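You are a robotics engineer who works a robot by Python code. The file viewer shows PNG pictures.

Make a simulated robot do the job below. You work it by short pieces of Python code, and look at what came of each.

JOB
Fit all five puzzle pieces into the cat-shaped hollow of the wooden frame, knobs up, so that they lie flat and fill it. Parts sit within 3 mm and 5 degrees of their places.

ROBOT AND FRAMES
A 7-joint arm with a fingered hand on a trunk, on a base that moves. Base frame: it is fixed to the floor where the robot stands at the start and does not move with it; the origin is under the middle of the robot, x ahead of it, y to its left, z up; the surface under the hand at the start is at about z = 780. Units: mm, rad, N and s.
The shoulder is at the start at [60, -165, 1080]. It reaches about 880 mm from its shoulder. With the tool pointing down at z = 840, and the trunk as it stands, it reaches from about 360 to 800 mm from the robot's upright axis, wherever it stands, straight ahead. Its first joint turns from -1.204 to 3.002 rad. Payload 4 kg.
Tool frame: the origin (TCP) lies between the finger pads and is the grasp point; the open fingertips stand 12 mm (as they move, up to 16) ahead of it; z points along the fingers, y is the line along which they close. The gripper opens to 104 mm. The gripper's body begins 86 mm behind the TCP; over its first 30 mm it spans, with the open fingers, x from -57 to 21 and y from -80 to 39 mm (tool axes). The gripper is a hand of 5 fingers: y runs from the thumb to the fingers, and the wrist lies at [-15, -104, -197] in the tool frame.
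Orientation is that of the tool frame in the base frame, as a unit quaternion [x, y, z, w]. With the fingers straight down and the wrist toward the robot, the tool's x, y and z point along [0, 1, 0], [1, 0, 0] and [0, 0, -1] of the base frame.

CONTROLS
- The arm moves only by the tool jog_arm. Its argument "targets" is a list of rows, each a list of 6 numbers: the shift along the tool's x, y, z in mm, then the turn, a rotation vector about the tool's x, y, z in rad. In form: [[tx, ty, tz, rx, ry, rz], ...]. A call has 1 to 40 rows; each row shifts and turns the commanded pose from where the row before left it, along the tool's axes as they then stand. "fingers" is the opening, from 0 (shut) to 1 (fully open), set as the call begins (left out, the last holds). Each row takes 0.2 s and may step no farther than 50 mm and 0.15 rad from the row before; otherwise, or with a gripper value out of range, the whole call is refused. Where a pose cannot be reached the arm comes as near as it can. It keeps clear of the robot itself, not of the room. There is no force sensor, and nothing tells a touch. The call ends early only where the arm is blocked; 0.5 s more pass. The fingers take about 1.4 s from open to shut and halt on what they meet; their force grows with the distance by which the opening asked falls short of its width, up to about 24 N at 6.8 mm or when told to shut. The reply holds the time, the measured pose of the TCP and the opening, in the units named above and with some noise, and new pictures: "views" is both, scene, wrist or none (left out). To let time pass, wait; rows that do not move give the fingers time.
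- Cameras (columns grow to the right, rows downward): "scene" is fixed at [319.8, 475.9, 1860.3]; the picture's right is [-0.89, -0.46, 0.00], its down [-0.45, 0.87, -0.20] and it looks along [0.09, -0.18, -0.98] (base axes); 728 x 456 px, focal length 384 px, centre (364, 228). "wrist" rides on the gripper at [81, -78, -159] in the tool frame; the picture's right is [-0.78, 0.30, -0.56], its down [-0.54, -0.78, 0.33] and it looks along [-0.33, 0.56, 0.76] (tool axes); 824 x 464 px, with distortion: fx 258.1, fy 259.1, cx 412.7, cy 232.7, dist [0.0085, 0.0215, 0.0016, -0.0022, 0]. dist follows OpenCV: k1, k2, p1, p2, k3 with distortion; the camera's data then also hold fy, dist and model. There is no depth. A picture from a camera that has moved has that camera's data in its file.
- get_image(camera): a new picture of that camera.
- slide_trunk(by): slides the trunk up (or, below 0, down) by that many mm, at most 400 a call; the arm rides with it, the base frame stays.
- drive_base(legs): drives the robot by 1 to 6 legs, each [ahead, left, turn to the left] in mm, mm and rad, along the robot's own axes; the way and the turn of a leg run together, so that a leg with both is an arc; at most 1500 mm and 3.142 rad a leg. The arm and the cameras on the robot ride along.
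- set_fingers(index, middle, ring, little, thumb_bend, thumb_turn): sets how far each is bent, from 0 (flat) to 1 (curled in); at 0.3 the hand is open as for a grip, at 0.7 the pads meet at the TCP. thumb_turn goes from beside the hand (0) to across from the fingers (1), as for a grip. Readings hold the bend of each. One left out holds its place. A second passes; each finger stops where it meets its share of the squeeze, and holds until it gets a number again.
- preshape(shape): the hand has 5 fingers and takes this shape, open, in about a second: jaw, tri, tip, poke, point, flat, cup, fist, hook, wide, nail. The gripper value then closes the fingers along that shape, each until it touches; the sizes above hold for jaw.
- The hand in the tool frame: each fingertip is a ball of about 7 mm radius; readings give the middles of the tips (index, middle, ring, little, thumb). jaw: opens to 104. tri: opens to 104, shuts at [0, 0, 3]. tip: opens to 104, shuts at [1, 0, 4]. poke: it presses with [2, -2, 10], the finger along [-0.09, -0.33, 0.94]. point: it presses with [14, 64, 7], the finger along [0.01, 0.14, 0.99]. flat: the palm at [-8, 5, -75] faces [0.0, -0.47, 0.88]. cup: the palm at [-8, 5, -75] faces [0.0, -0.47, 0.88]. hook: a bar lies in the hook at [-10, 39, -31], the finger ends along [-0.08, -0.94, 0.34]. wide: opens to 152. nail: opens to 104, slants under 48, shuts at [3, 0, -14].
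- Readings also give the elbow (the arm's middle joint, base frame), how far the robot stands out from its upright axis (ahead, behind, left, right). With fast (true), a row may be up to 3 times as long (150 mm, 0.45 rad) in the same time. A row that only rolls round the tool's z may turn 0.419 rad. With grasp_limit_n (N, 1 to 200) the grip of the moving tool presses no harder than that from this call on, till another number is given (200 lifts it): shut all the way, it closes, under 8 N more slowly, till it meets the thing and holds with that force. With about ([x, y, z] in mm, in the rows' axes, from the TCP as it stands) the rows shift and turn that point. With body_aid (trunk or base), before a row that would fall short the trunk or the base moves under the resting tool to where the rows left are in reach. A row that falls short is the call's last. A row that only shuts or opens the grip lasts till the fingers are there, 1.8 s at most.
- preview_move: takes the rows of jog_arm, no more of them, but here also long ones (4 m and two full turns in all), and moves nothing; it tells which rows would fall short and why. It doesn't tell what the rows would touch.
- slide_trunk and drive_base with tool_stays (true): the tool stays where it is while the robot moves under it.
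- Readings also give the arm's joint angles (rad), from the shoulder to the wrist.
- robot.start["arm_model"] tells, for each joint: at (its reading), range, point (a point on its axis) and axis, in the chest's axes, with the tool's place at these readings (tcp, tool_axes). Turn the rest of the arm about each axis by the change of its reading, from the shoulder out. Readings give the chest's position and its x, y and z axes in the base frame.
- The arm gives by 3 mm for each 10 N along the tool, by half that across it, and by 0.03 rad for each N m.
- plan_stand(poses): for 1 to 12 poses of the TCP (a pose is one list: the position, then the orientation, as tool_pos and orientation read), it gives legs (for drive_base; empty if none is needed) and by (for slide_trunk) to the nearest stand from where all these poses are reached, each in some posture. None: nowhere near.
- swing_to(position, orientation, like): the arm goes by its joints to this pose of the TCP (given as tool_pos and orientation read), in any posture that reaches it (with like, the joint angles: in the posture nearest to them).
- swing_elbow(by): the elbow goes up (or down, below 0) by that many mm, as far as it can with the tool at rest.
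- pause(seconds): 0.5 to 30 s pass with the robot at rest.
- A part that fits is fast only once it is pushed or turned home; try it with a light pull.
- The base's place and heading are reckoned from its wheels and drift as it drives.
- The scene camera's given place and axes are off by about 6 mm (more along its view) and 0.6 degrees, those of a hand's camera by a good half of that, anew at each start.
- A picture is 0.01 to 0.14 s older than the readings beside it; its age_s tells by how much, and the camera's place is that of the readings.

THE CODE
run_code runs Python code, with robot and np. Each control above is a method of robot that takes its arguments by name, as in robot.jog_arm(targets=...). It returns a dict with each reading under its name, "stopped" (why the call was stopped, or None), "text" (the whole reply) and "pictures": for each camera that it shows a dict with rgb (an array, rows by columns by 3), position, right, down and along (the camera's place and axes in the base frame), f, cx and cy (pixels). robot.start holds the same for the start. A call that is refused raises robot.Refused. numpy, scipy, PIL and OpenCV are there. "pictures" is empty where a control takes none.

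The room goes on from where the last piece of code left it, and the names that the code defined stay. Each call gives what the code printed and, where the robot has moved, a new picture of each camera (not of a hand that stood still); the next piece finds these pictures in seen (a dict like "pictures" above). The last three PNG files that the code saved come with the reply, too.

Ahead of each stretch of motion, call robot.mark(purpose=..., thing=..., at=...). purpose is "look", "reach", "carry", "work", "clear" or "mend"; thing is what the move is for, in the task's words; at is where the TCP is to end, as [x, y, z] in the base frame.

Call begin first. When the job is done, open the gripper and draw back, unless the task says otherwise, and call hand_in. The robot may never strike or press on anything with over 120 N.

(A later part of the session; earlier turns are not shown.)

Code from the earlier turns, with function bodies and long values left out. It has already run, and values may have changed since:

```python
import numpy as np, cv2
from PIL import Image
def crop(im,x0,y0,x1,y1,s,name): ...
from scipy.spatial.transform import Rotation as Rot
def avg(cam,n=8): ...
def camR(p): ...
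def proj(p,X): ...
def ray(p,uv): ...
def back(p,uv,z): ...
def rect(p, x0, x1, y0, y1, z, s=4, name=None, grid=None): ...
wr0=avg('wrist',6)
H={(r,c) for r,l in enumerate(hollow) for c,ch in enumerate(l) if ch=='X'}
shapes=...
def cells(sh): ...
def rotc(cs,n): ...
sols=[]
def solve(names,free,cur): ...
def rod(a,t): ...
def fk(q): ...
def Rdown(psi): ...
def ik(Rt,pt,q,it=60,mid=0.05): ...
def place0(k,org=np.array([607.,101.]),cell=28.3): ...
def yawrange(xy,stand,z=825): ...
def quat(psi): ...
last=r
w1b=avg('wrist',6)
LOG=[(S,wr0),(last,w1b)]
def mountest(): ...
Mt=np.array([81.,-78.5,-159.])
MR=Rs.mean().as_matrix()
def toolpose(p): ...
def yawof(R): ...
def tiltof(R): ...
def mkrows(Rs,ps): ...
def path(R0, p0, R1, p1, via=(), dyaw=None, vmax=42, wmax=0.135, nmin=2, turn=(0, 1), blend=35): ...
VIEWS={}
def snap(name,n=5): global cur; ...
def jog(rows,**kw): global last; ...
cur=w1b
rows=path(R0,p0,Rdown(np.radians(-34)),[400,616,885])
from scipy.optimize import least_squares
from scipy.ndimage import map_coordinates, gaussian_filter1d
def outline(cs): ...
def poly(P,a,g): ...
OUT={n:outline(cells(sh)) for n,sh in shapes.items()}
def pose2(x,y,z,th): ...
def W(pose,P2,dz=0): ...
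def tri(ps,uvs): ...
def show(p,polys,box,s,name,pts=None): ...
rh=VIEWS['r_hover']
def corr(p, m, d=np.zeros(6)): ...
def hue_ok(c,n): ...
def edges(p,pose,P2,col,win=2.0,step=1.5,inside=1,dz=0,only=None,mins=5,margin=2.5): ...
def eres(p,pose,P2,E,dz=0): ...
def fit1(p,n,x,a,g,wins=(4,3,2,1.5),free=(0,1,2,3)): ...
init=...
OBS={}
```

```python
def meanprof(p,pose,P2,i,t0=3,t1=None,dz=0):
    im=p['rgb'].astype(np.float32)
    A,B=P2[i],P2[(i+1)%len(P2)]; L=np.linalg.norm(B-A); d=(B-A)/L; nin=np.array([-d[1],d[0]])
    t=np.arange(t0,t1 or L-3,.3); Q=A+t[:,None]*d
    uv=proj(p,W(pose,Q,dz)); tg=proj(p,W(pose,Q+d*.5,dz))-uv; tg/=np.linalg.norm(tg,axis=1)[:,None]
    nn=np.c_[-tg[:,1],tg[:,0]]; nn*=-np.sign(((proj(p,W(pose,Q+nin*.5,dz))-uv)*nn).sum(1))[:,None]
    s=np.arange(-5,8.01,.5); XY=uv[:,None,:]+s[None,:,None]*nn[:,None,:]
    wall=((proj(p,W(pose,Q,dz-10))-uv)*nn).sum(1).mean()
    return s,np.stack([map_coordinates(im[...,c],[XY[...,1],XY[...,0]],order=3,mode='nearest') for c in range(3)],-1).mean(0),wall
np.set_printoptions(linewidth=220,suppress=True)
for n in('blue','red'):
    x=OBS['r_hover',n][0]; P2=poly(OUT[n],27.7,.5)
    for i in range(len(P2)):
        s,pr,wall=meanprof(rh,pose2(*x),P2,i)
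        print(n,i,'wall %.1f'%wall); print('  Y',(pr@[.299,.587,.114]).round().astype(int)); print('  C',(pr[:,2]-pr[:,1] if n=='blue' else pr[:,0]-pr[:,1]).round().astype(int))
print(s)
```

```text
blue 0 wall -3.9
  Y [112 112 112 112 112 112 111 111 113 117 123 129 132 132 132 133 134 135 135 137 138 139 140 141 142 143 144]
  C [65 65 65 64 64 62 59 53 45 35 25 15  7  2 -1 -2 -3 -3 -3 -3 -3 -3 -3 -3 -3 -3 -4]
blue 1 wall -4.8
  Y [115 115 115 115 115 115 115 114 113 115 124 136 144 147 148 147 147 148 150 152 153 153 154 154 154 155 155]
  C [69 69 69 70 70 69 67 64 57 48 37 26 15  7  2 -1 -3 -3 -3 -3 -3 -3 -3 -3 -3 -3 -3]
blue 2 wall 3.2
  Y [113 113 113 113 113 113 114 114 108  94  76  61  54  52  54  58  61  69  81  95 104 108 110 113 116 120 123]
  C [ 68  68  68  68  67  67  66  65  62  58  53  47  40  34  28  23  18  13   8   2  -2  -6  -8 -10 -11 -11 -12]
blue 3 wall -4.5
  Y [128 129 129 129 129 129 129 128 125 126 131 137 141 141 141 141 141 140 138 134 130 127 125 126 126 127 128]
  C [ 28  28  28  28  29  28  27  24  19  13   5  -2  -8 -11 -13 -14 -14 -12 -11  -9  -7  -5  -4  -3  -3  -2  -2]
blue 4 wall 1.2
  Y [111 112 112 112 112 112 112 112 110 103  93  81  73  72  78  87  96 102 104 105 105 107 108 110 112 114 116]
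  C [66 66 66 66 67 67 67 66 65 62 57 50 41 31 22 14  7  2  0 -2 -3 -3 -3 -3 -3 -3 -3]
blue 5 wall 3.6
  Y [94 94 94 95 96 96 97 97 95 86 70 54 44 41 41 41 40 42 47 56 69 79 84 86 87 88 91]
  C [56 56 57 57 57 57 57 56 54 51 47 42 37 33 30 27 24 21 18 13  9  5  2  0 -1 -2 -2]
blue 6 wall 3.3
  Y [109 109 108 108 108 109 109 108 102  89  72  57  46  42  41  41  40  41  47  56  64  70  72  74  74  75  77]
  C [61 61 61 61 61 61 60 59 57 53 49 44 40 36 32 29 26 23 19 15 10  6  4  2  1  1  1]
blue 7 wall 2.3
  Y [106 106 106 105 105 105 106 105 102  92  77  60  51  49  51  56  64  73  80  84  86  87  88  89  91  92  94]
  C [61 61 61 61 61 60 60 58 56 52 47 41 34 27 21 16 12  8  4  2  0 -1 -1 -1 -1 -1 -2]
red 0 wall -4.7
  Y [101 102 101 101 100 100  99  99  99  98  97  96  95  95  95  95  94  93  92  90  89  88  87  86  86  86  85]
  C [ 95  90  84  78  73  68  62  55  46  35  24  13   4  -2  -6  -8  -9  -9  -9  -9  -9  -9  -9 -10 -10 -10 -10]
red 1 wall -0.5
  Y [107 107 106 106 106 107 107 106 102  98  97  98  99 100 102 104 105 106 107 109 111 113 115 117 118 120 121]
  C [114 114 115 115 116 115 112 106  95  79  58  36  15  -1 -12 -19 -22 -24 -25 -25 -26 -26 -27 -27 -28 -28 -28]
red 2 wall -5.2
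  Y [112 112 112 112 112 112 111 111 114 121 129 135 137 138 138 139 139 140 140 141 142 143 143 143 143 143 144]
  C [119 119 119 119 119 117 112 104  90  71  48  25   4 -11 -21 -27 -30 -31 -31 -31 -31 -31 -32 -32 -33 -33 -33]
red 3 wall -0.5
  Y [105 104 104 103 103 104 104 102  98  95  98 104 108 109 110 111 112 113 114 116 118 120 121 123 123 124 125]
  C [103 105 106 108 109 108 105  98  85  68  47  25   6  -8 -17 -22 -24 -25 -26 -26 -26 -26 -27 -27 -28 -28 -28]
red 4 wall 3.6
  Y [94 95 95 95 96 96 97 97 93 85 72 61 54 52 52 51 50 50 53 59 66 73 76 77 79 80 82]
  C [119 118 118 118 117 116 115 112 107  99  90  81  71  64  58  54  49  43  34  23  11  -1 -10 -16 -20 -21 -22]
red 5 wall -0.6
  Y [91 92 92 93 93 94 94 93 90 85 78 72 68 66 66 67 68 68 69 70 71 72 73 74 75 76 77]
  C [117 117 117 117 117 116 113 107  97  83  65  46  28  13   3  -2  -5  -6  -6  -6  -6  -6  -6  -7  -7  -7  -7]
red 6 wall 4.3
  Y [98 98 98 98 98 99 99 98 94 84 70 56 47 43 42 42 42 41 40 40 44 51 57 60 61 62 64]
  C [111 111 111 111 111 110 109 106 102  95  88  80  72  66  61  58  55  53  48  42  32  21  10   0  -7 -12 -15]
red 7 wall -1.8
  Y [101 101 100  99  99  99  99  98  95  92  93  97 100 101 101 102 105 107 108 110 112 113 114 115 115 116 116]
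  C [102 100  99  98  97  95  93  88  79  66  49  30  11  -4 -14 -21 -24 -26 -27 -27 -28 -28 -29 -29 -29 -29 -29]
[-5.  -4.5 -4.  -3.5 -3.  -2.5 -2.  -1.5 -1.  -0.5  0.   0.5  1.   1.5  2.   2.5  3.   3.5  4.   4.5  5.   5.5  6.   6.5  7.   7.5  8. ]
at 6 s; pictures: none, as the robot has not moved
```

```python
def edges(p,pose,P2,col,win=2.0,step=1.5,inside=1,dz=0,only=None,margin=2.5,mask=None):
    im=p['rgb'].astype(np.float32); out=[]; LW=np.array([.299,.587,.114])
    for i in range(len(P2)):
        if only is not None and i not in only: continue
        A,B=P2[i],P2[(i+1)%len(P2)]; L=np.linalg.norm(B-A); d=(B-A)/L; nin=np.array([-d[1],d[0]])*inside
        t=np.arange(margin,L-margin+.01,step); Q=A+t[:,None]*d
        uv=proj(p,W(pose,Q,dz)); tg=proj(p,W(pose,Q+d*.5,dz))-uv; tg/=np.linalg.norm(tg,axis=1)[:,None]
        nn=np.c_[-tg[:,1],tg[:,0]]; nn*=-np.sign(((proj(p,W(pose,Q+nin*.5,dz))-uv)*nn).sum(1))[:,None]
        wall=((proj(p,W(pose,Q,dz-10))-uv)*nn).sum(1)
        s=np.arange(-10,10.01,.1); prof=0
        for o in(-.7,0,.7):
            XY=uv[:,None,:]+s[None,:,None]*nn[:,None,:]+o*tg[:,None,:]
            prof=prof+np.stack([map_coordinates(im[...,c],[XY[...,1],XY[...,0]],order=1,mode='nearest') for c in range(3)],-1)/3
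        gr=gaussian_filter1d(prof,4,axis=1,order=1)*10; gl=gr@LW
        gc=gaussian_filter1d(prof,6,axis=1,order=1)*10; gc=gc-(gc@LW)[...,None]
        w=np.where(np.abs(s)<=win)[0]
        for j in range(len(t)):
            if not(6<uv[j,0]<im.shape[1]-7 and 6<uv[j,1]<im.shape[0]-7): continue
            if mask is not None and mask[int(round(uv[j,1])),int(round(uv[j,0]))]: continue
            if col=='wood' or wall[j]>1.8: m=-gl[j]; typ=0
            elif wall[j]<.3:
                ci=prof[j,max(w[0]-20,0)]; ci=ci-ci@LW; ci/=np.linalg.norm(ci)+1e-6
                m=np.linalg.norm(gc[j],axis=1)*((gc[j]@ci)<0); typ=1
            else: continue
            ks=[k for k in w if m[k]>=m[k-1] and m[k]>m[k+1] and m[k]>max(6,(.45 if typ==0 else .9)*m[w].max())]
            if not ks: continue
            k=ks[0]
            if not hue_ok(prof[j,[k-30]],col)[0]: continue
            ds=s[k]+.1*.5*(m[k-1]-m[k+1])/(m[k-1]-2*m[k]+m[k+1])
            out.append((i,t[j]/L,*(uv[j]+ds*nn[j]),*nn[j],typ))
    return np.array(out).reshape(-1,7)
def fit1(p,n,x,a,g,wins=(5,3,2,1.5),free=(0,1,2,3),mask=None):
    P2=poly(OUT[n],a,g); x=np.array(x,float); free=list(free)
    def full(y): z=x.copy(); z[free]=y; return z
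    for w in wins:
        E=edges(p,pose2(*x),P2,n if n!='hollow' else 'wood',w,inside=1 if n!='hollow' else -1,mask=mask)
        if len(E)<15: return x,E,9
        x=full(least_squares(lambda y:eres(p,pose2(*full(y)),P2,E),x[free],loss='cauchy',f_scale=max(.25,w/6)).x)
    return x,E,np.median(np.abs(eres(p,pose2(*x),P2,E)))
init={('w1b','blue'):(478.4,668.7,801.3,1.4),('w1b','purple'):(506.7,483.2,802,-39.8),('w1b','red'):(400,613,801,10),('r_hover','blue'):(481.1,668.8,806.7,1.3),('r_hover','red'):(402.7,613.6,806.3,9.8),('r_hover','green'):(334,708,806,13)}
for (v,n),x in init.items():
    x,E,r=fit1(VIEWS[v],n,x,27.7,.5,free=(0,1,3) if n in('green',) or (v,n)==('w1b','red') else (0,1,2,3)); OBS[v,n]=(x,E); print(v,n,x.round(2),len(E),round(r,3))
show(rh,[],(200,170,435,464),4,'a.png',np.concatenate([OBS[k][1][:,2:4] for k in OBS if k[0]=='r_hover']))
# fingertips drawn where the readings put them
def tipsplot(p,r,box,s,name,m=np.zeros(6)):
    R,t=toolpose(p); q=corr(p,m); polys=[]
    for f in np.array(r['fingertips'])[[0,1,4]]:
        X=R@f+t; d=X-q['position']; d/=np.linalg.norm(d); e1=np.cross(d,[0,0,1]); e1/=np.linalg.norm(e1); e2=np.cross(d,e1)
        polys.append([X+7*(np.cos(a)*e1+np.sin(a)*e2) for a in np.linspace(0,6.283,24)])
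    show(q,polys,box,s,name)
tipsplot(rh,last,(360,210,480,360),7,'b.png')
tipsplot(w1b,LOG[1][0],(350,190,480,400),5,'c.png')
```

```text
w1b blue [478.45 666.49 808.8    1.37] 189 0.088
w1b purple [506.62 484.38 808.04 -39.73] 144 0.063
w1b red [393.8  640.93 801.     9.56] 36 0.092
r_hover blue [481.36 668.7  806.12   1.33] 170 0.121
r_hover red [402.57 613.99 807.18   9.8 ] 187 0.106
r_hover green [383.24 719.35 806.    12.77] 31 0.097
at 6 s; pictures: a.png, b.png, c.png
```

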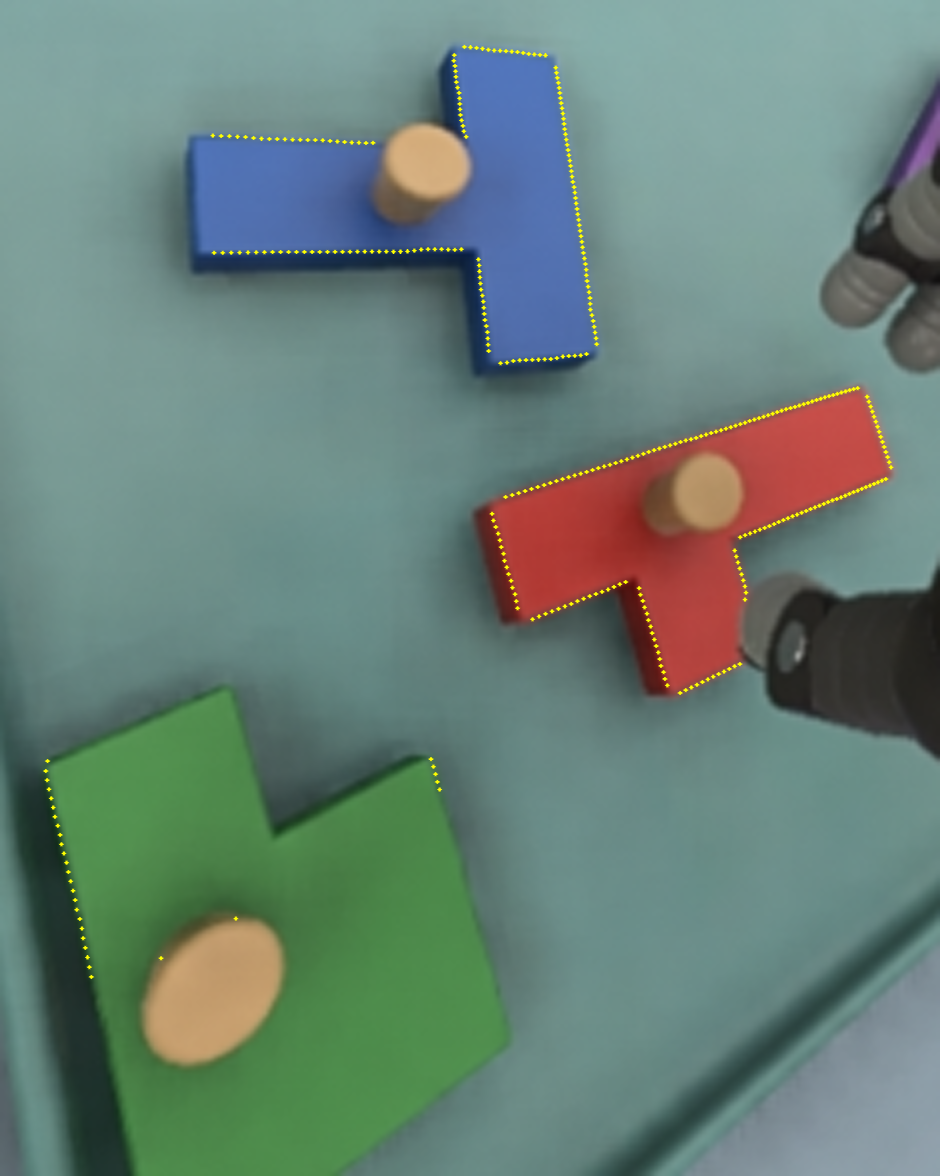

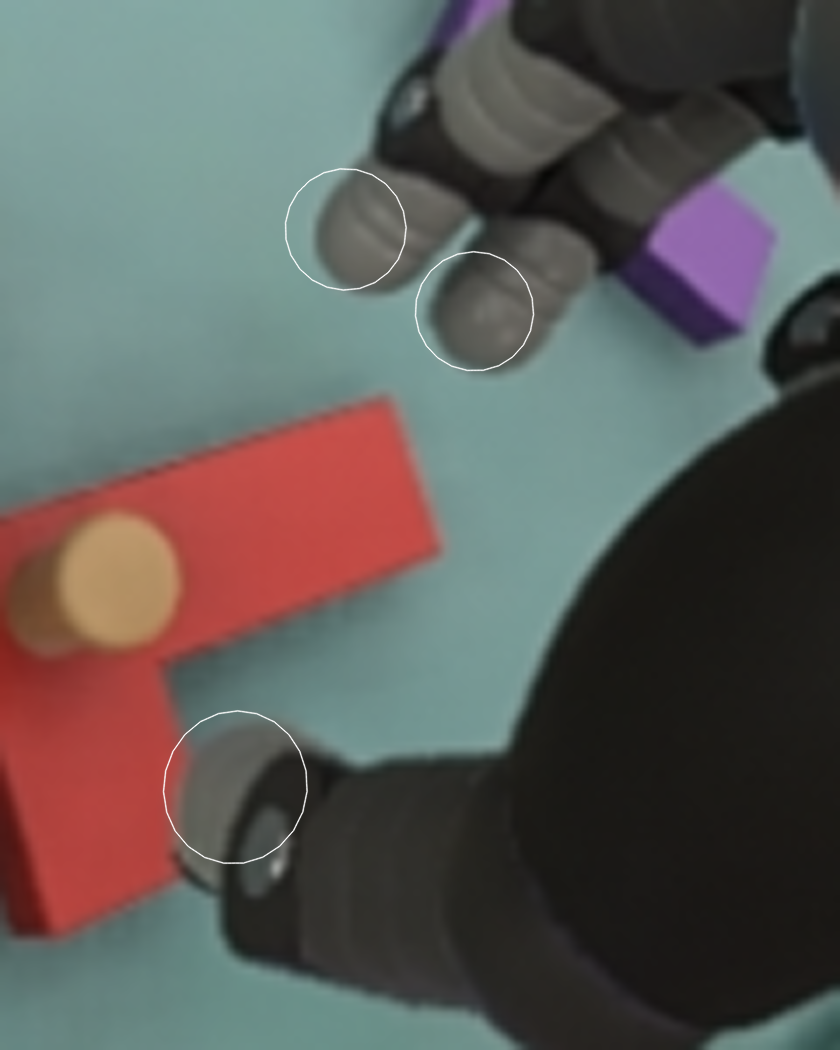

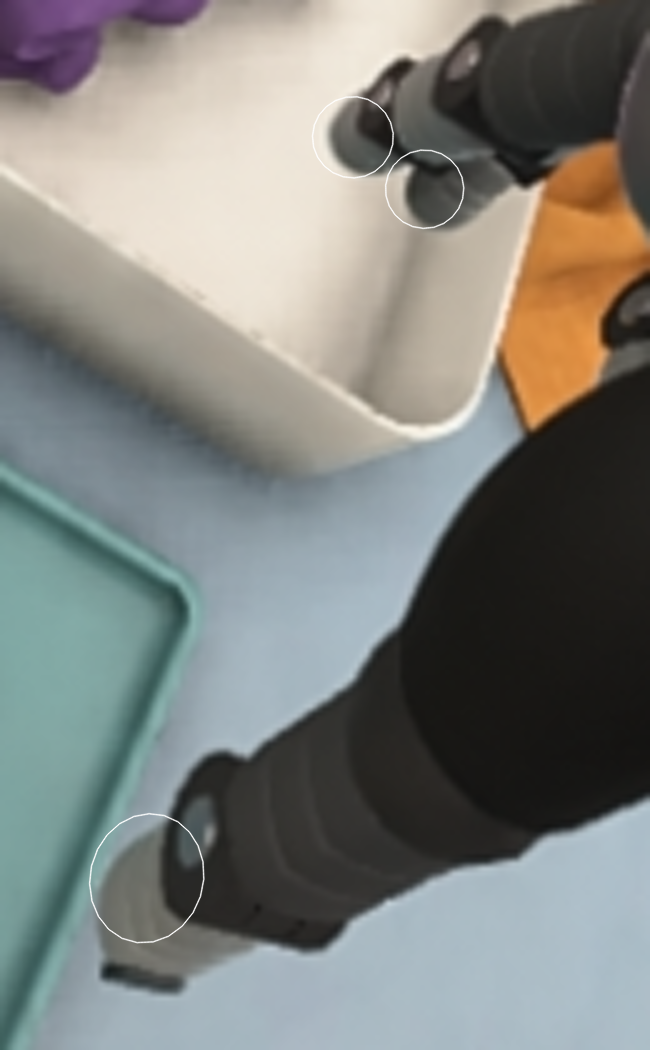

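```python
def fit1(p,n,x,a,g,wins=(5,3,2,1.5),free=(0,1,2,3),mask=None):
    P2=poly(OUT[n],a,g); x=np.array(x,float); x00=x.copy(); free=list(free)
    def full(y): z=x.copy(); z[free]=y; return z
    for w in wins:
        E=edges(p,pose2(*x),P2,n if n!='hollow' else 'wood',w,inside=1 if n!='hollow' else -1,mask=mask)
        if len(E)<15: return x,E,9
        x=full(least_squares(lambda y:np.r_[eres(p,pose2(*full(y)),P2,E),(y-x[free])*.1],x[free],loss='cauchy',f_scale=max(.25,w/6)).x)
    return x,E,np.median(np.abs(eres(p,pose2(*x),P2,E)))
x,E,r=fit1(rh,'green',(333.5,706,806.5,13),27.7,.5,free=(0,1,3),wins=(7,4,2,1.5)); OBS['r_hover','green']=(x,E); print(x,len(E),r)
x,E,r=fit1(w1b,'red',(402,612,808,10),27.7,.5,free=(0,1,3),wins=(7,4,2,1.5)); OBS['w1b','red']=(x,E); print(x,len(E),r)
TIPS=[(np.array([9.2,30.6,4]),(412.8,243.5)),(np.array([-8.9,30.6,4]),(429.1,254.9)),(np.array([0,-31,3.2]),(395.9,324.5)),
      (np.array([8.9,58.5,3.2]),(422.5,217.5)),(np.array([-8.6,59.3,4]),(437.7,228.7)),(np.array([0,-58.6,1.9]),(381.5,369))]
OBJ={'blue':[480,668,806,1.3],'red':[402.5,614,806,9.8],'purple':[506.6,484.4,806,-39.7],'green':[333.5,706,806,13]}
CAL=dict(m=np.zeros(6),a=27.7,g=.5,gh=-.3,zt=806.,zf=806.)
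def bundle(keys,verbose=True,sp=.6,sr=.0015):
    vs=sorted({k[0] for k in keys}); ns=sorted({k[1] for k in keys})
    x0=np.r_[CAL['m'],CAL['a'],CAL['g'],CAL['gh'],CAL['zt'],CAL['zf'],np.array([np.array(OBJ[n])[[0,1,3]] for n in ns]).ravel(),np.zeros(6*len(vs))]
    def un(x):
        o=x[11:11+3*len(ns)].reshape(-1,3); return x[:6],x[6],x[7],x[8],x[9],x[10],dict(zip(ns,o)),dict(zip(vs,x[11+3*len(ns):].reshape(-1,6)))
    def f(x):
        m,a,g,gh,zt,zf,o,d=un(x); res=[m[:3]/3,m[3:]/.006,[(g-.5)/1,(gh+.3)/1,(zf-806)/20]]
        cams={v:corr(VIEWS[v],m,d[v]) for v in vs}
        for v in vs: res+=[d[v][:3]/sp,d[v][3:]/sr]
        for v,n in keys:
            hol=n=='hollow'; r=eres(cams[v],pose2(o[n][0],o[n][1],zf if hol else zt,o[n][2]),poly(OUT[n],a,gh if hol else g),OBS[v,n][1])
            r=r/.2; res.append(np.sign(r)*np.sqrt(2*np.log1p(r*r/2))*.3)
        R,t=toolpose(rh); c=corr(rh,m)
        for X,uv in TIPS: res.append((proj(c,R@X+t)[0]-uv)/1.2)
        return np.concatenate(res)
    s=least_squares(f,x0,x_scale='jac'); m,a,g,gh,zt,zf,o,d=un(s.x)
    sd=np.sqrt(np.diag(np.linalg.inv(s.jac.T@s.jac)))
    CAL.update(m=m,a=a,g=g,gh=gh,zt=zt,zf=zf,d=d)
    for n in ns: OBJ[n]=[o[n][0],o[n][1],zf if n=='hollow' else zt,o[n][2]]
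    if verbose:
        print('cost %.1f'%s.cost,'m',m[:3].round(2),np.degrees(m[3:]).round(2),'sd',sd[:3].round(2),np.degrees(sd[3:6]).round(2)); print('a,g,gh,zt,zf',s.x[6:11].round(2),sd[6:11].round(2))
        for n in ns: print(' ',n,np.round(OBJ[n],2))
        for v in vs: print(' ',v,d[v][:3].round(2),np.degrees(d[v][3:]).round(2))
bundle(list(OBS))
q=corr(rh,CAL['m'],CAL['d']['r_hover'])
def circ(c,r,z): return [np.array([c[0]+r*np.cos(a),c[1]+r*np.sin(a),z]) for a in np.linspace(0,6.283,24)]
pl=[]
for n in('red','blue','green'):
    pl+=[W(pose2(*OBJ[n]),poly(OUT[n],CAL['a'],CAL['g'])),W(pose2(*OBJ[n]),poly(OUT[n],CAL['a'],CAL['g']),-10),circ(OBJ[n],8,CAL['zt']),circ(OBJ[n],9,CAL['zt']+22)]
show(q,pl,(200,170,435,464),5,'a.png')
```

```text
[332.36275712 707.78562174 806.5         12.76471313] 76 0.18338080036062185
[400.73229883 606.2464239  808.          10.25137114] 80 0.6040421943676352
cost 30.0 m [1.37 1.99 4.43] [-0.19 -0.18  0.27] sd [0.87 0.75 1.13] [0.17 0.12 0.22]
a,g,gh,zt,zf [ 27.66   0.52  -0.3  803.96 806.  ] [ 0.13  0.04  1.    1.79 20.  ]
  blue [482.62 667.51 803.96   1.13]
  green [358.95 712.27 803.96  12.33]
  purple [509.91 485.5  803.96 -40.06]
  red [404.02 612.86 803.96   9.53]
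  r_hover [-0.61 -0.12  0.42] [ 0.01  0.01 -0.03]
  w1b [ 0.61  0.12 -0.42] [-0.02 -0.03 -0.01]
at 6 s; pictures: a.png
```

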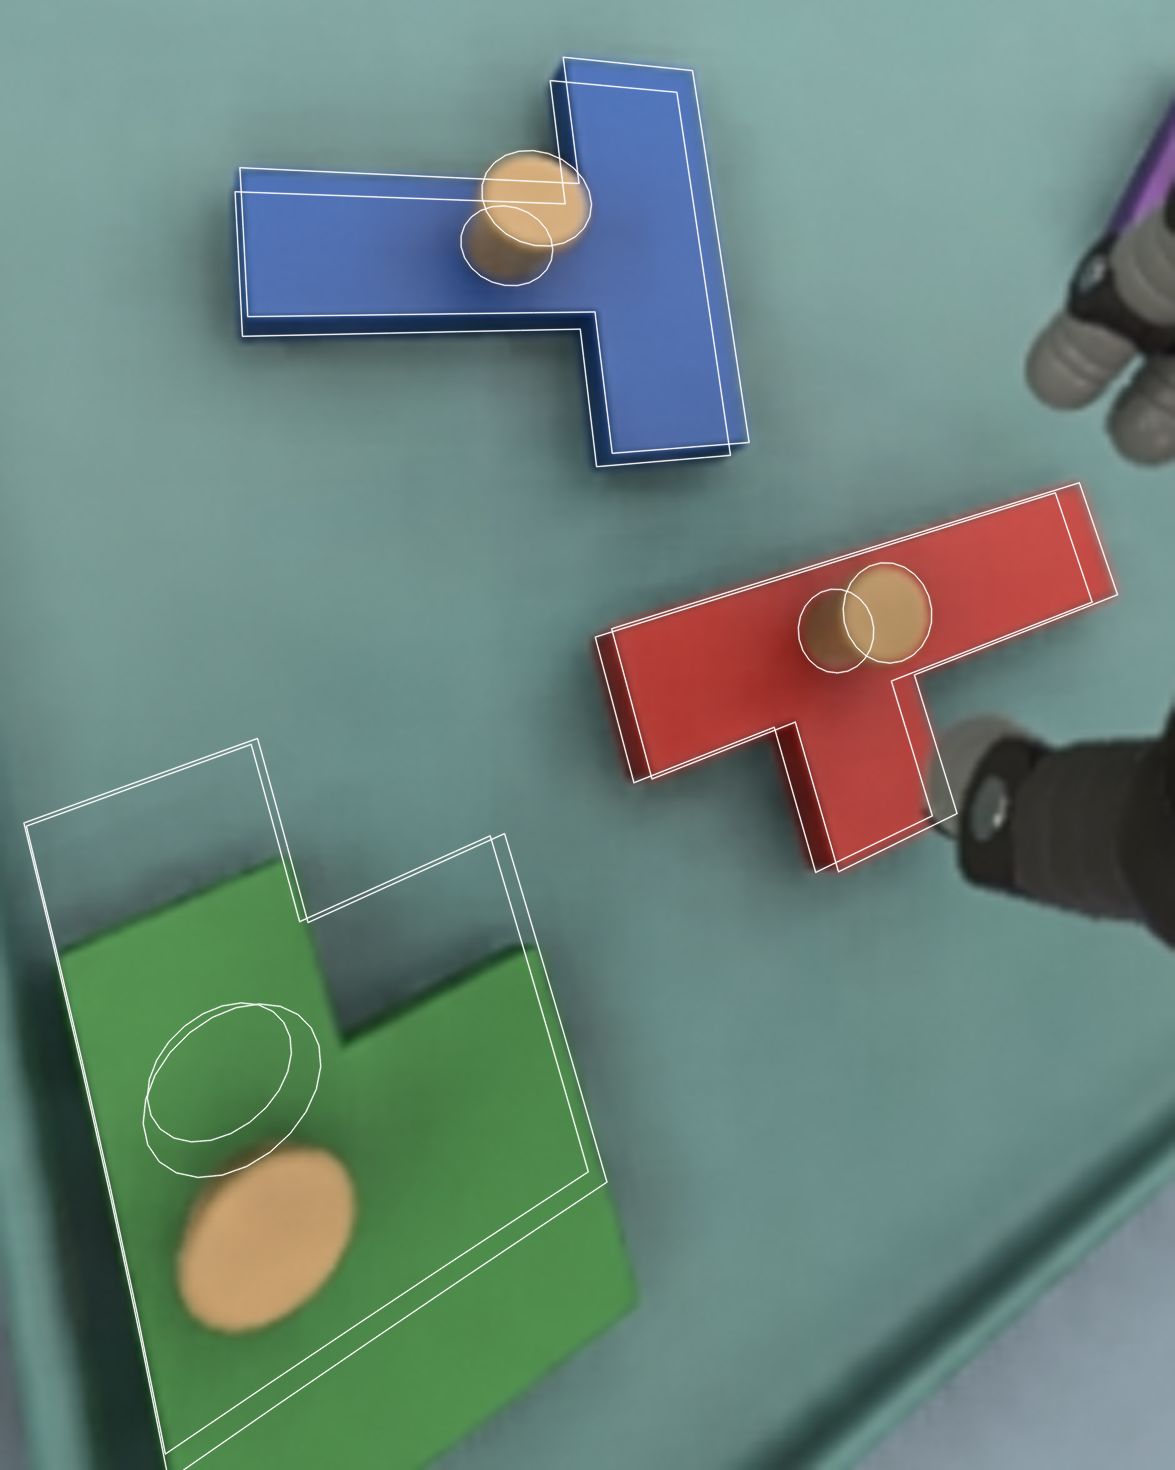

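```python
del OBS['r_hover','green'],OBS['w1b','red']
OBJ['green']=[334,706,804,12.5]
bundle(list(OBS))
R0,p0=toolpose(rh); d=CAL['d']['r_hover']; p0=p0+d[:3]
tgt=np.array([OBJ['red'][0],OBJ['red'][1],CAL['zt']+17.5]); print(p0,tgt)
robot.mark(purpose="reach",thing="knob of the red puzzle piece",at=[float(v) for v in tgt.round(1)])
jog(path(R0,p0,Rdown(np.radians(-34)),tgt,vmax=22))
print(last['text'])
snap('r_pre')
x,E,r=fit1(corr(cur,CAL['m']),'red',OBJ['red'],CAL['a'],CAL['g']); print(x,len(E),r); OBS['r_pre','red']=(x,E)
x,E,r=fit1(corr(cur,CAL['m']),'blue',OBJ['blue'],CAL['a'],CAL['g']); print(x,len(E),r); OBS['r_pre','blue']=(x,E)
crop(cur['rgb'],260,130,500,370,5,'a.png')
```

```text
cost 16.8 m [1.43 1.66 4.47] [-0.27 -0.19  0.22] sd [0.88 0.76 1.14] [0.17 0.12 0.22]
a,g,gh,zt,zf [ 27.64   0.48  -0.3  804.19 806.  ] [ 0.13  0.04  1.    1.79 20.  ]
  blue [482.55 667.68 804.19   1.17]
  purple [509.88 485.66 804.19 -40.04]
  red [404.26 612.98 804.19   9.56]
  r_hover [-0.48 -0.16  0.18] [-0.01  0.01 -0.01]
  w1b [ 0.48  0.16 -0.18] [ 0.   -0.03 -0.03]
[401.76529752 615.96438115 886.40566239] [404.25986781 612.98203566 821.68726009]
clock: 8.6
tool_pos: [401.0, 613.3, 819.9]
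orientation: [0.883, 0.469, 0.0, 0.001]
gripper_width: 46.1
shape: tri
bend: [0.52, 0.52, 0.95, 0.96, 0.52, 1.0]
fingertips: [[9.5, 30.9, 4.7], [-9.1, 30.4, 3.1], [-25.4, -6.5, -54.1], [-35.6, -8.2, -60.9], [-0.2, -31.2, 3.4]]
joint angles: [1.464, 0.113, -1.642, 1.62, 0.983, -1.943, 2.279]
elbow: [341.0, 340.7, 1047.4]
joints allow a turn about the tool's z of: [0.873, -4.887]
trunk travel left (down, up): [-578.0, 332.0]
robot x, y, heading: [-86.6, 426.8, 0.248]
stands out: [570.0, 240.0, 240.0, 240.0]
chest position: [-82.5, 423.9, 1083.3]
chest axes: [[0.97, 0.2433, -0.0029], [-0.2433, 0.97, 0.0008], [0.003, 0.0, 1.0]]
r_pre tcp [403.76 612.24 821.6 ] yaw -34.02 tilt [ 0.15 -0.18] | read [401.0, 613.3, 819.9] 46.1 None
[403.61029022 612.58537786 804.39425466   9.54818077] 138 0.06575647918200409
[482.28555475 666.67414316 803.70613822   1.22863609] 182 0.12599950962471784
at 9 s; pictures: scene, wrist, a.png
```

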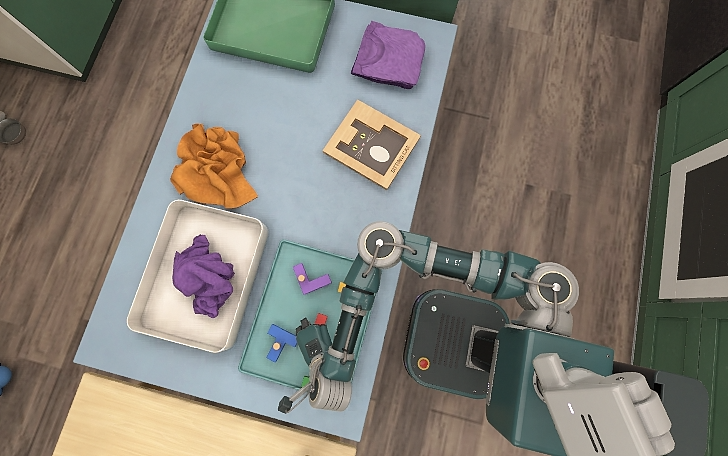

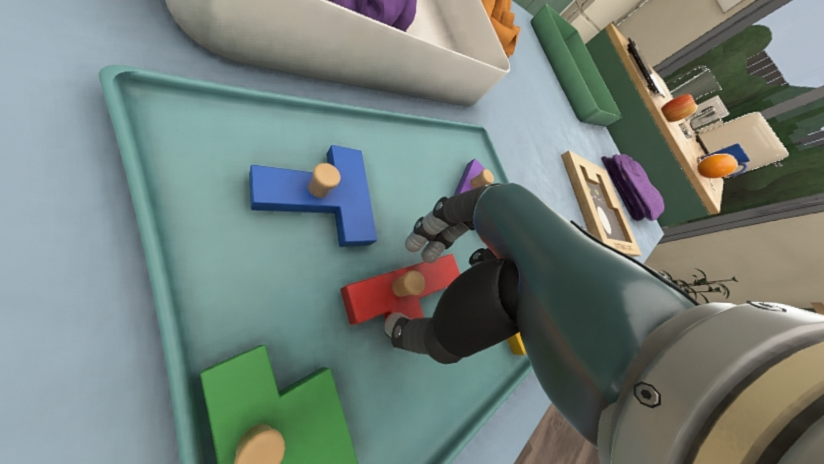

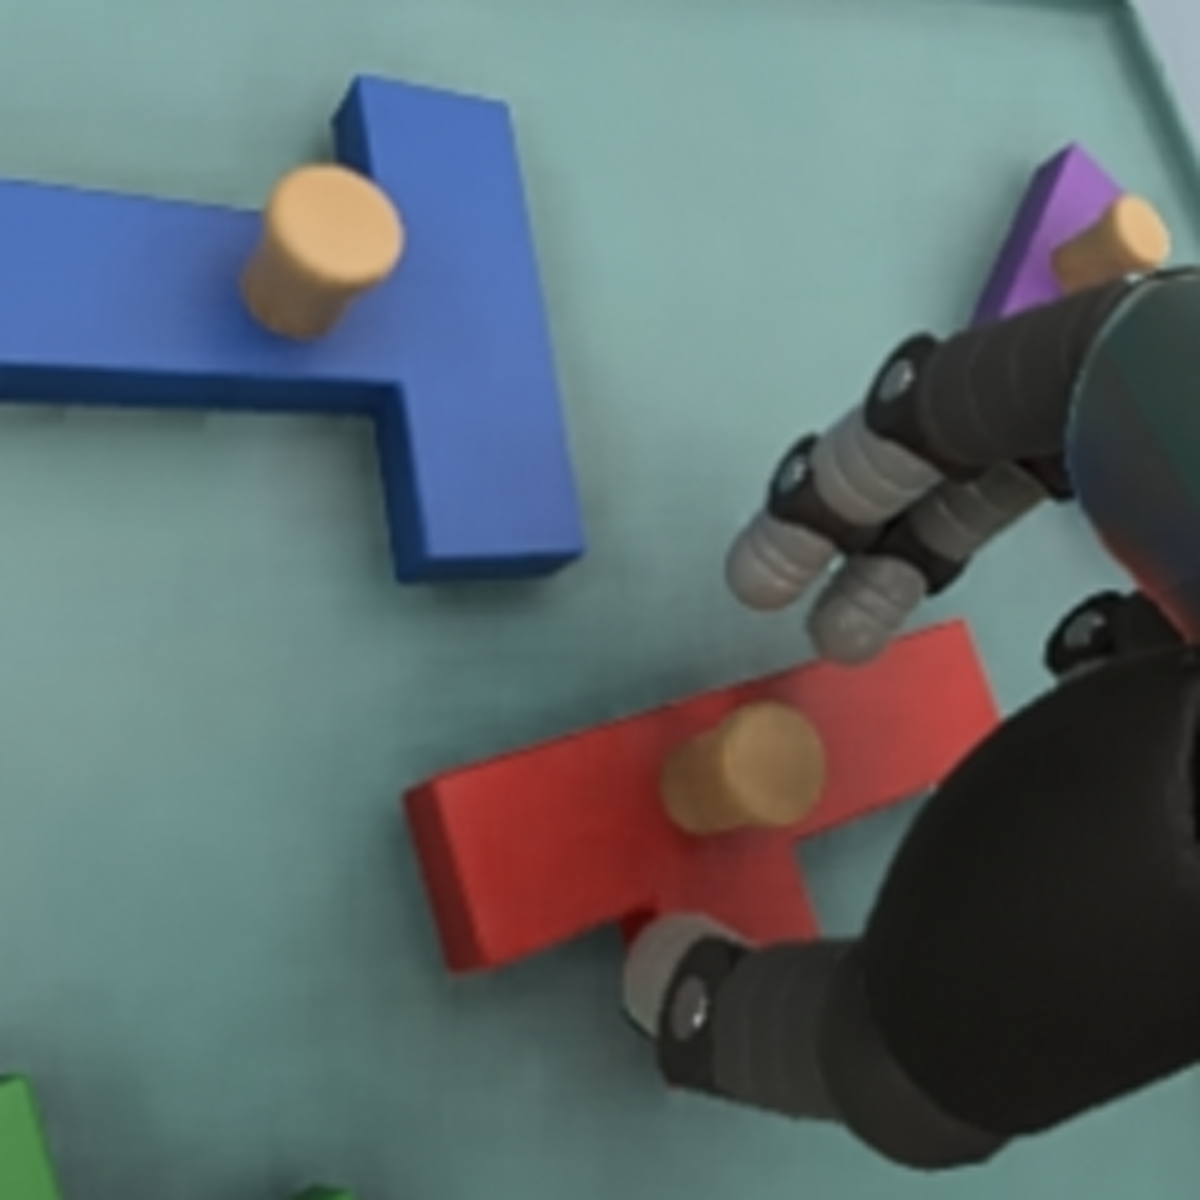

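```python
robot.mark(purpose="reach",thing="knob of the red puzzle piece",at=[404,613,821.6])
jog([[0,0,0,0,0,0]],fingers=0.0,grasp_limit_n=12)
print(last['text'])
snap('r_grip')
def fit6(p,n,pose,wins=(4,2.5,1.5,1.5),mask=None,tiltprior=None):
    P2=poly(OUT[n],CAL['a'],CAL['g'] if n!='hollow' else CAL['gh']); R,t=pose
    for w in wins:
        E=edges(p,(R,t),P2,n if n!='hollow' else 'wood',w,inside=1 if n!='hollow' else -1,mask=mask)
        ps=lambda y:(Rot.from_rotvec(y[3:]/50).as_matrix()@R,t+y[:3])
        s=least_squares(lambda y:np.r_[eres(p,ps(y),P2,E),y*.05],np.zeros(6),loss='cauchy',f_scale=max(.25,w/6)); R,t=ps(s.x)
    return (R,t),E,np.median(np.abs(eres(p,(R,t),P2,E)))
def desc(pose): 
    R,t=pose; return 'at %s yaw %.2f tilt %s'%(t.round(2),np.degrees(np.arctan2(R[1,0],R[0,0])),np.degrees(R[:2,2]).round(2))
for v in('r_pre','r_grip'):
    q=corr(VIEWS[v],CAL['m'])
    ps,E,r=fit6(q,'red',pose2(*OBJ['red'])); print(v,desc(ps),len(E),r)
    pb,Eb,r=fit6(q,'blue',pose2(*OBJ['blue'])); print(v,desc(pb),len(Eb),r)
show(q,[],(320,200,500,360),6,'a.png',E[:,2:4])
```

```text
clock: 10.5
tool_pos: [401.0, 613.3, 819.8]
orientation: [0.883, 0.469, 0.0, 0.001]
gripper_width: 8.3
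shape: tri
bend: [0.69, 0.67, 0.96, 0.97, 0.66, 1.0]
fingertips: [[9.1, 9.4, 4.5], [-8.0, 11.9, 3.4], [-24.2, -6.9, -57.3], [-35.7, -7.6, -62.1], [1.0, -12.0, 2.9]]
joint angles: [1.464, 0.113, -1.642, 1.62, 0.983, -1.943, 2.279]
elbow: [341.0, 340.7, 1047.4]
joints allow a turn about the tool's z of: [0.873, -4.887]
trunk travel left (down, up): [-578.0, 332.0]
robot x, y, heading: [-86.6, 426.8, 0.248]
stands out: [562.0, 240.0, 240.0, 240.0]
chest position: [-82.5, 423.9, 1083.2]
chest axes: [[0.97, 0.2433, -0.003], [-0.2433, 0.97, 0.0008], [0.0031, 0.0, 1.0]]
r_grip tcp [403.75 612.26 821.49] yaw -34.01 tilt [ 0.14 -0.18] | read [401.0, 613.3, 819.8] 8.3 None
r_pre at [403.59 612.59 804.44] yaw 9.56 tilt [-0.99 -0.15] 138 0.048756404400993034
r_pre at [482.52 666.52 803.31] yaw 1.38 tilt [-0.79 -0.01] 182 0.08102771270264861
r_grip at [404.98 612.85 807.76] yaw 8.70 tilt [-4.04 -1.62] 112 0.062433014005459725
r_grip at [482.41 666.53 803.49] yaw 1.38 tilt [-0.81 -0.08] 182 0.07664219590773155
at 11 s; pictures: scene, wrist, a.png
```

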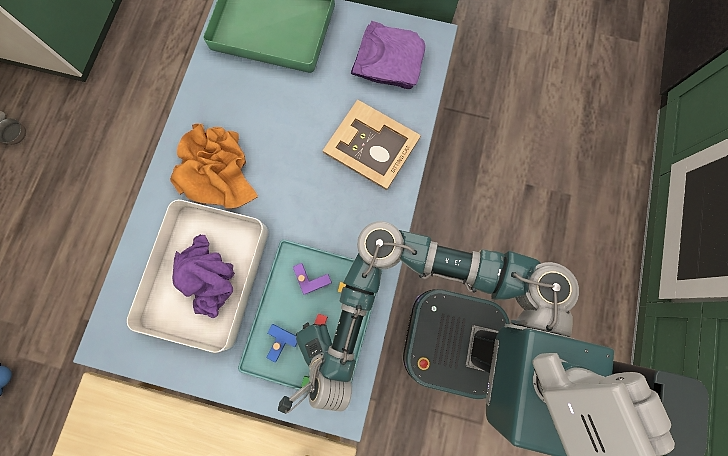

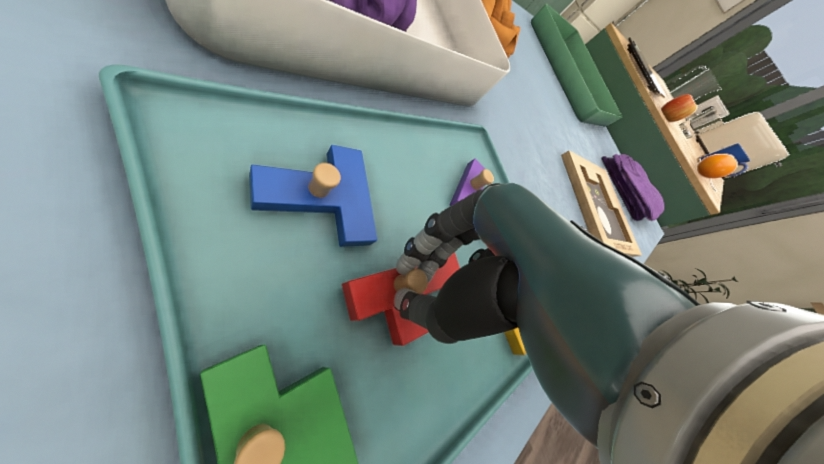

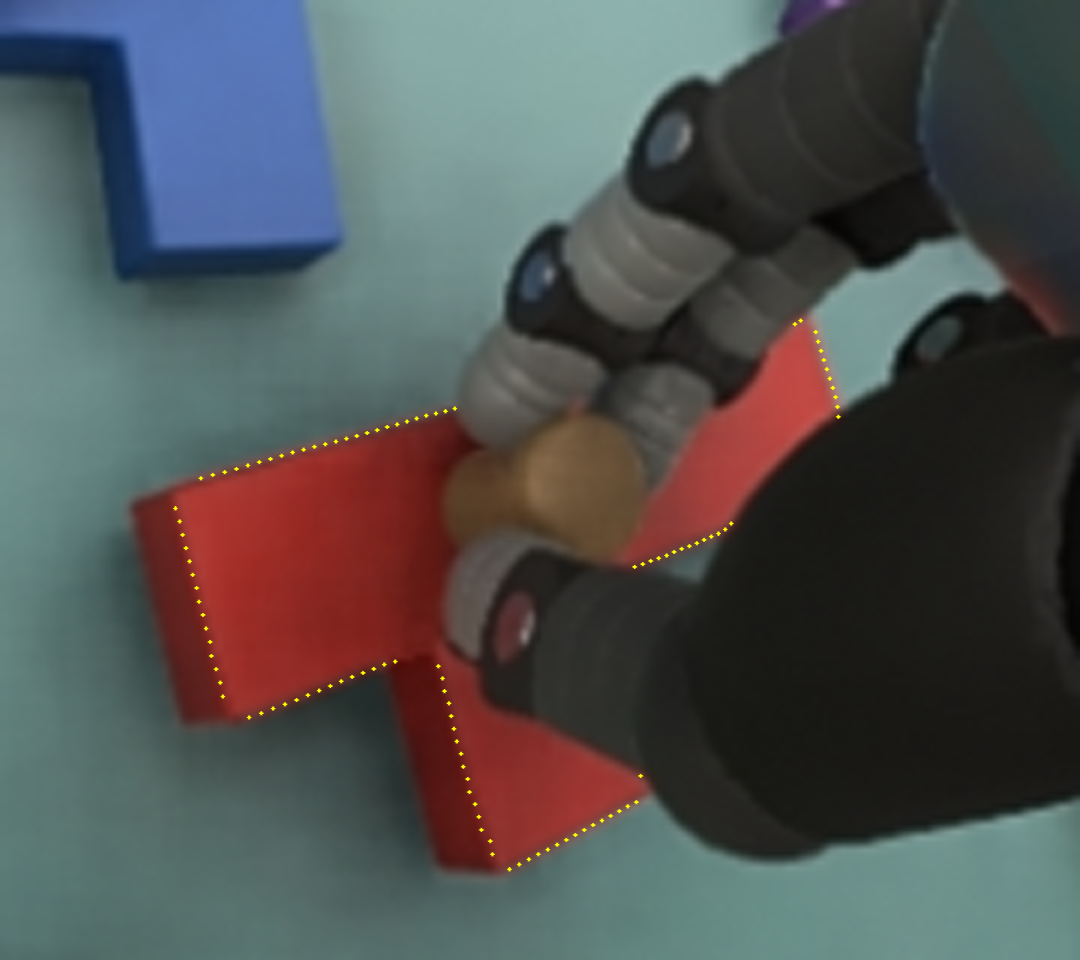

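```python
q=corr(wr0,CAL['m'])
c0=back(q,[(89.5,246),(227,311.5)],806); print(c0)
best=None
for z in(796,800,804,808,812):
    c=back(q,[(89.5,246)],z)[0]; th=-4.0; o=c[:2]-rod([0,0,1],np.radians(th))[:2,:2]@np.array([14.1,14.1])
    x,E,r=fit1(q,'hollow',(o[0],o[1],z,th),CAL['a'],-.5,wins=(4,3,2,1.5)); print(x.round(2),len(E),round(r,3))
def f(y): return eres(q,pose2(*y[:4]),poly(OUT['hollow'],CAL['a'],y[4]),E)
s=least_squares(f,np.r_[x,-.5],loss='cauchy',f_scale=.25); print(s.x.round(2),np.median(np.abs(s.fun)))
OBJ['hollow']=list(s.x[:4]); CAL['gh']=s.x[4]; CAL['zf']=s.x[2]
hp=pose2(*OBJ['hollow']); HP=poly(OUT['hollow'],CAL['a'],CAL['gh'])
show(q,[W(hp,HP)],(0,190,310,464),4,'a.png',E[:,2:4])
show(corr(cur,CAL['m']),[W(hp,HP)],(550,140,650,265),8,'b.png')
def slot(n,hp=None,off=(0,0)):
    hp=hp or pose2(*OBJ['hollow']); qn,k,_=sols[0][n]
    return hp[0]@rod([0,0,1],qn*np.pi/2), W(hp,np.array([[-k[0]*CAL['a']+off[0],-k[1]*CAL['a']+off[1]]]))[0]
for n in shapes: print(n,desc(slot(n)))
```

```text
[[610.15796502  94.90583303 806.        ]
 [601.31488051 -12.60223194 806.        ]]
[596.    84.98 801.51  -4.74] 201 0.145
[596.    84.98 801.51  -4.74] 201 0.145
[596.    84.98 801.51  -4.74] 201 0.145
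[596.    84.98 801.51  -4.74] 201 0.145
[596.    84.98 801.51  -4.74] 201 0.145
[596.16  84.71 802.54  -4.63  -0.23] 0.09466886729658189
blue at [509.04  36.3  802.54] yaw -4.63 tilt [0. 0.]
red at [541.06  89.17 802.54] yaw 85.37 tilt [0. 0.]
purple at [451.7   13.21 802.54] yaw 85.37 tilt [0. 0.]
yellow at [564.14  31.84 802.54] yaw 175.37 tilt [0. 0.]
green at [483.72  66.09 802.54] yaw -94.63 tilt [0. 0.]
at 11 s; pictures: a.png, b.png
```

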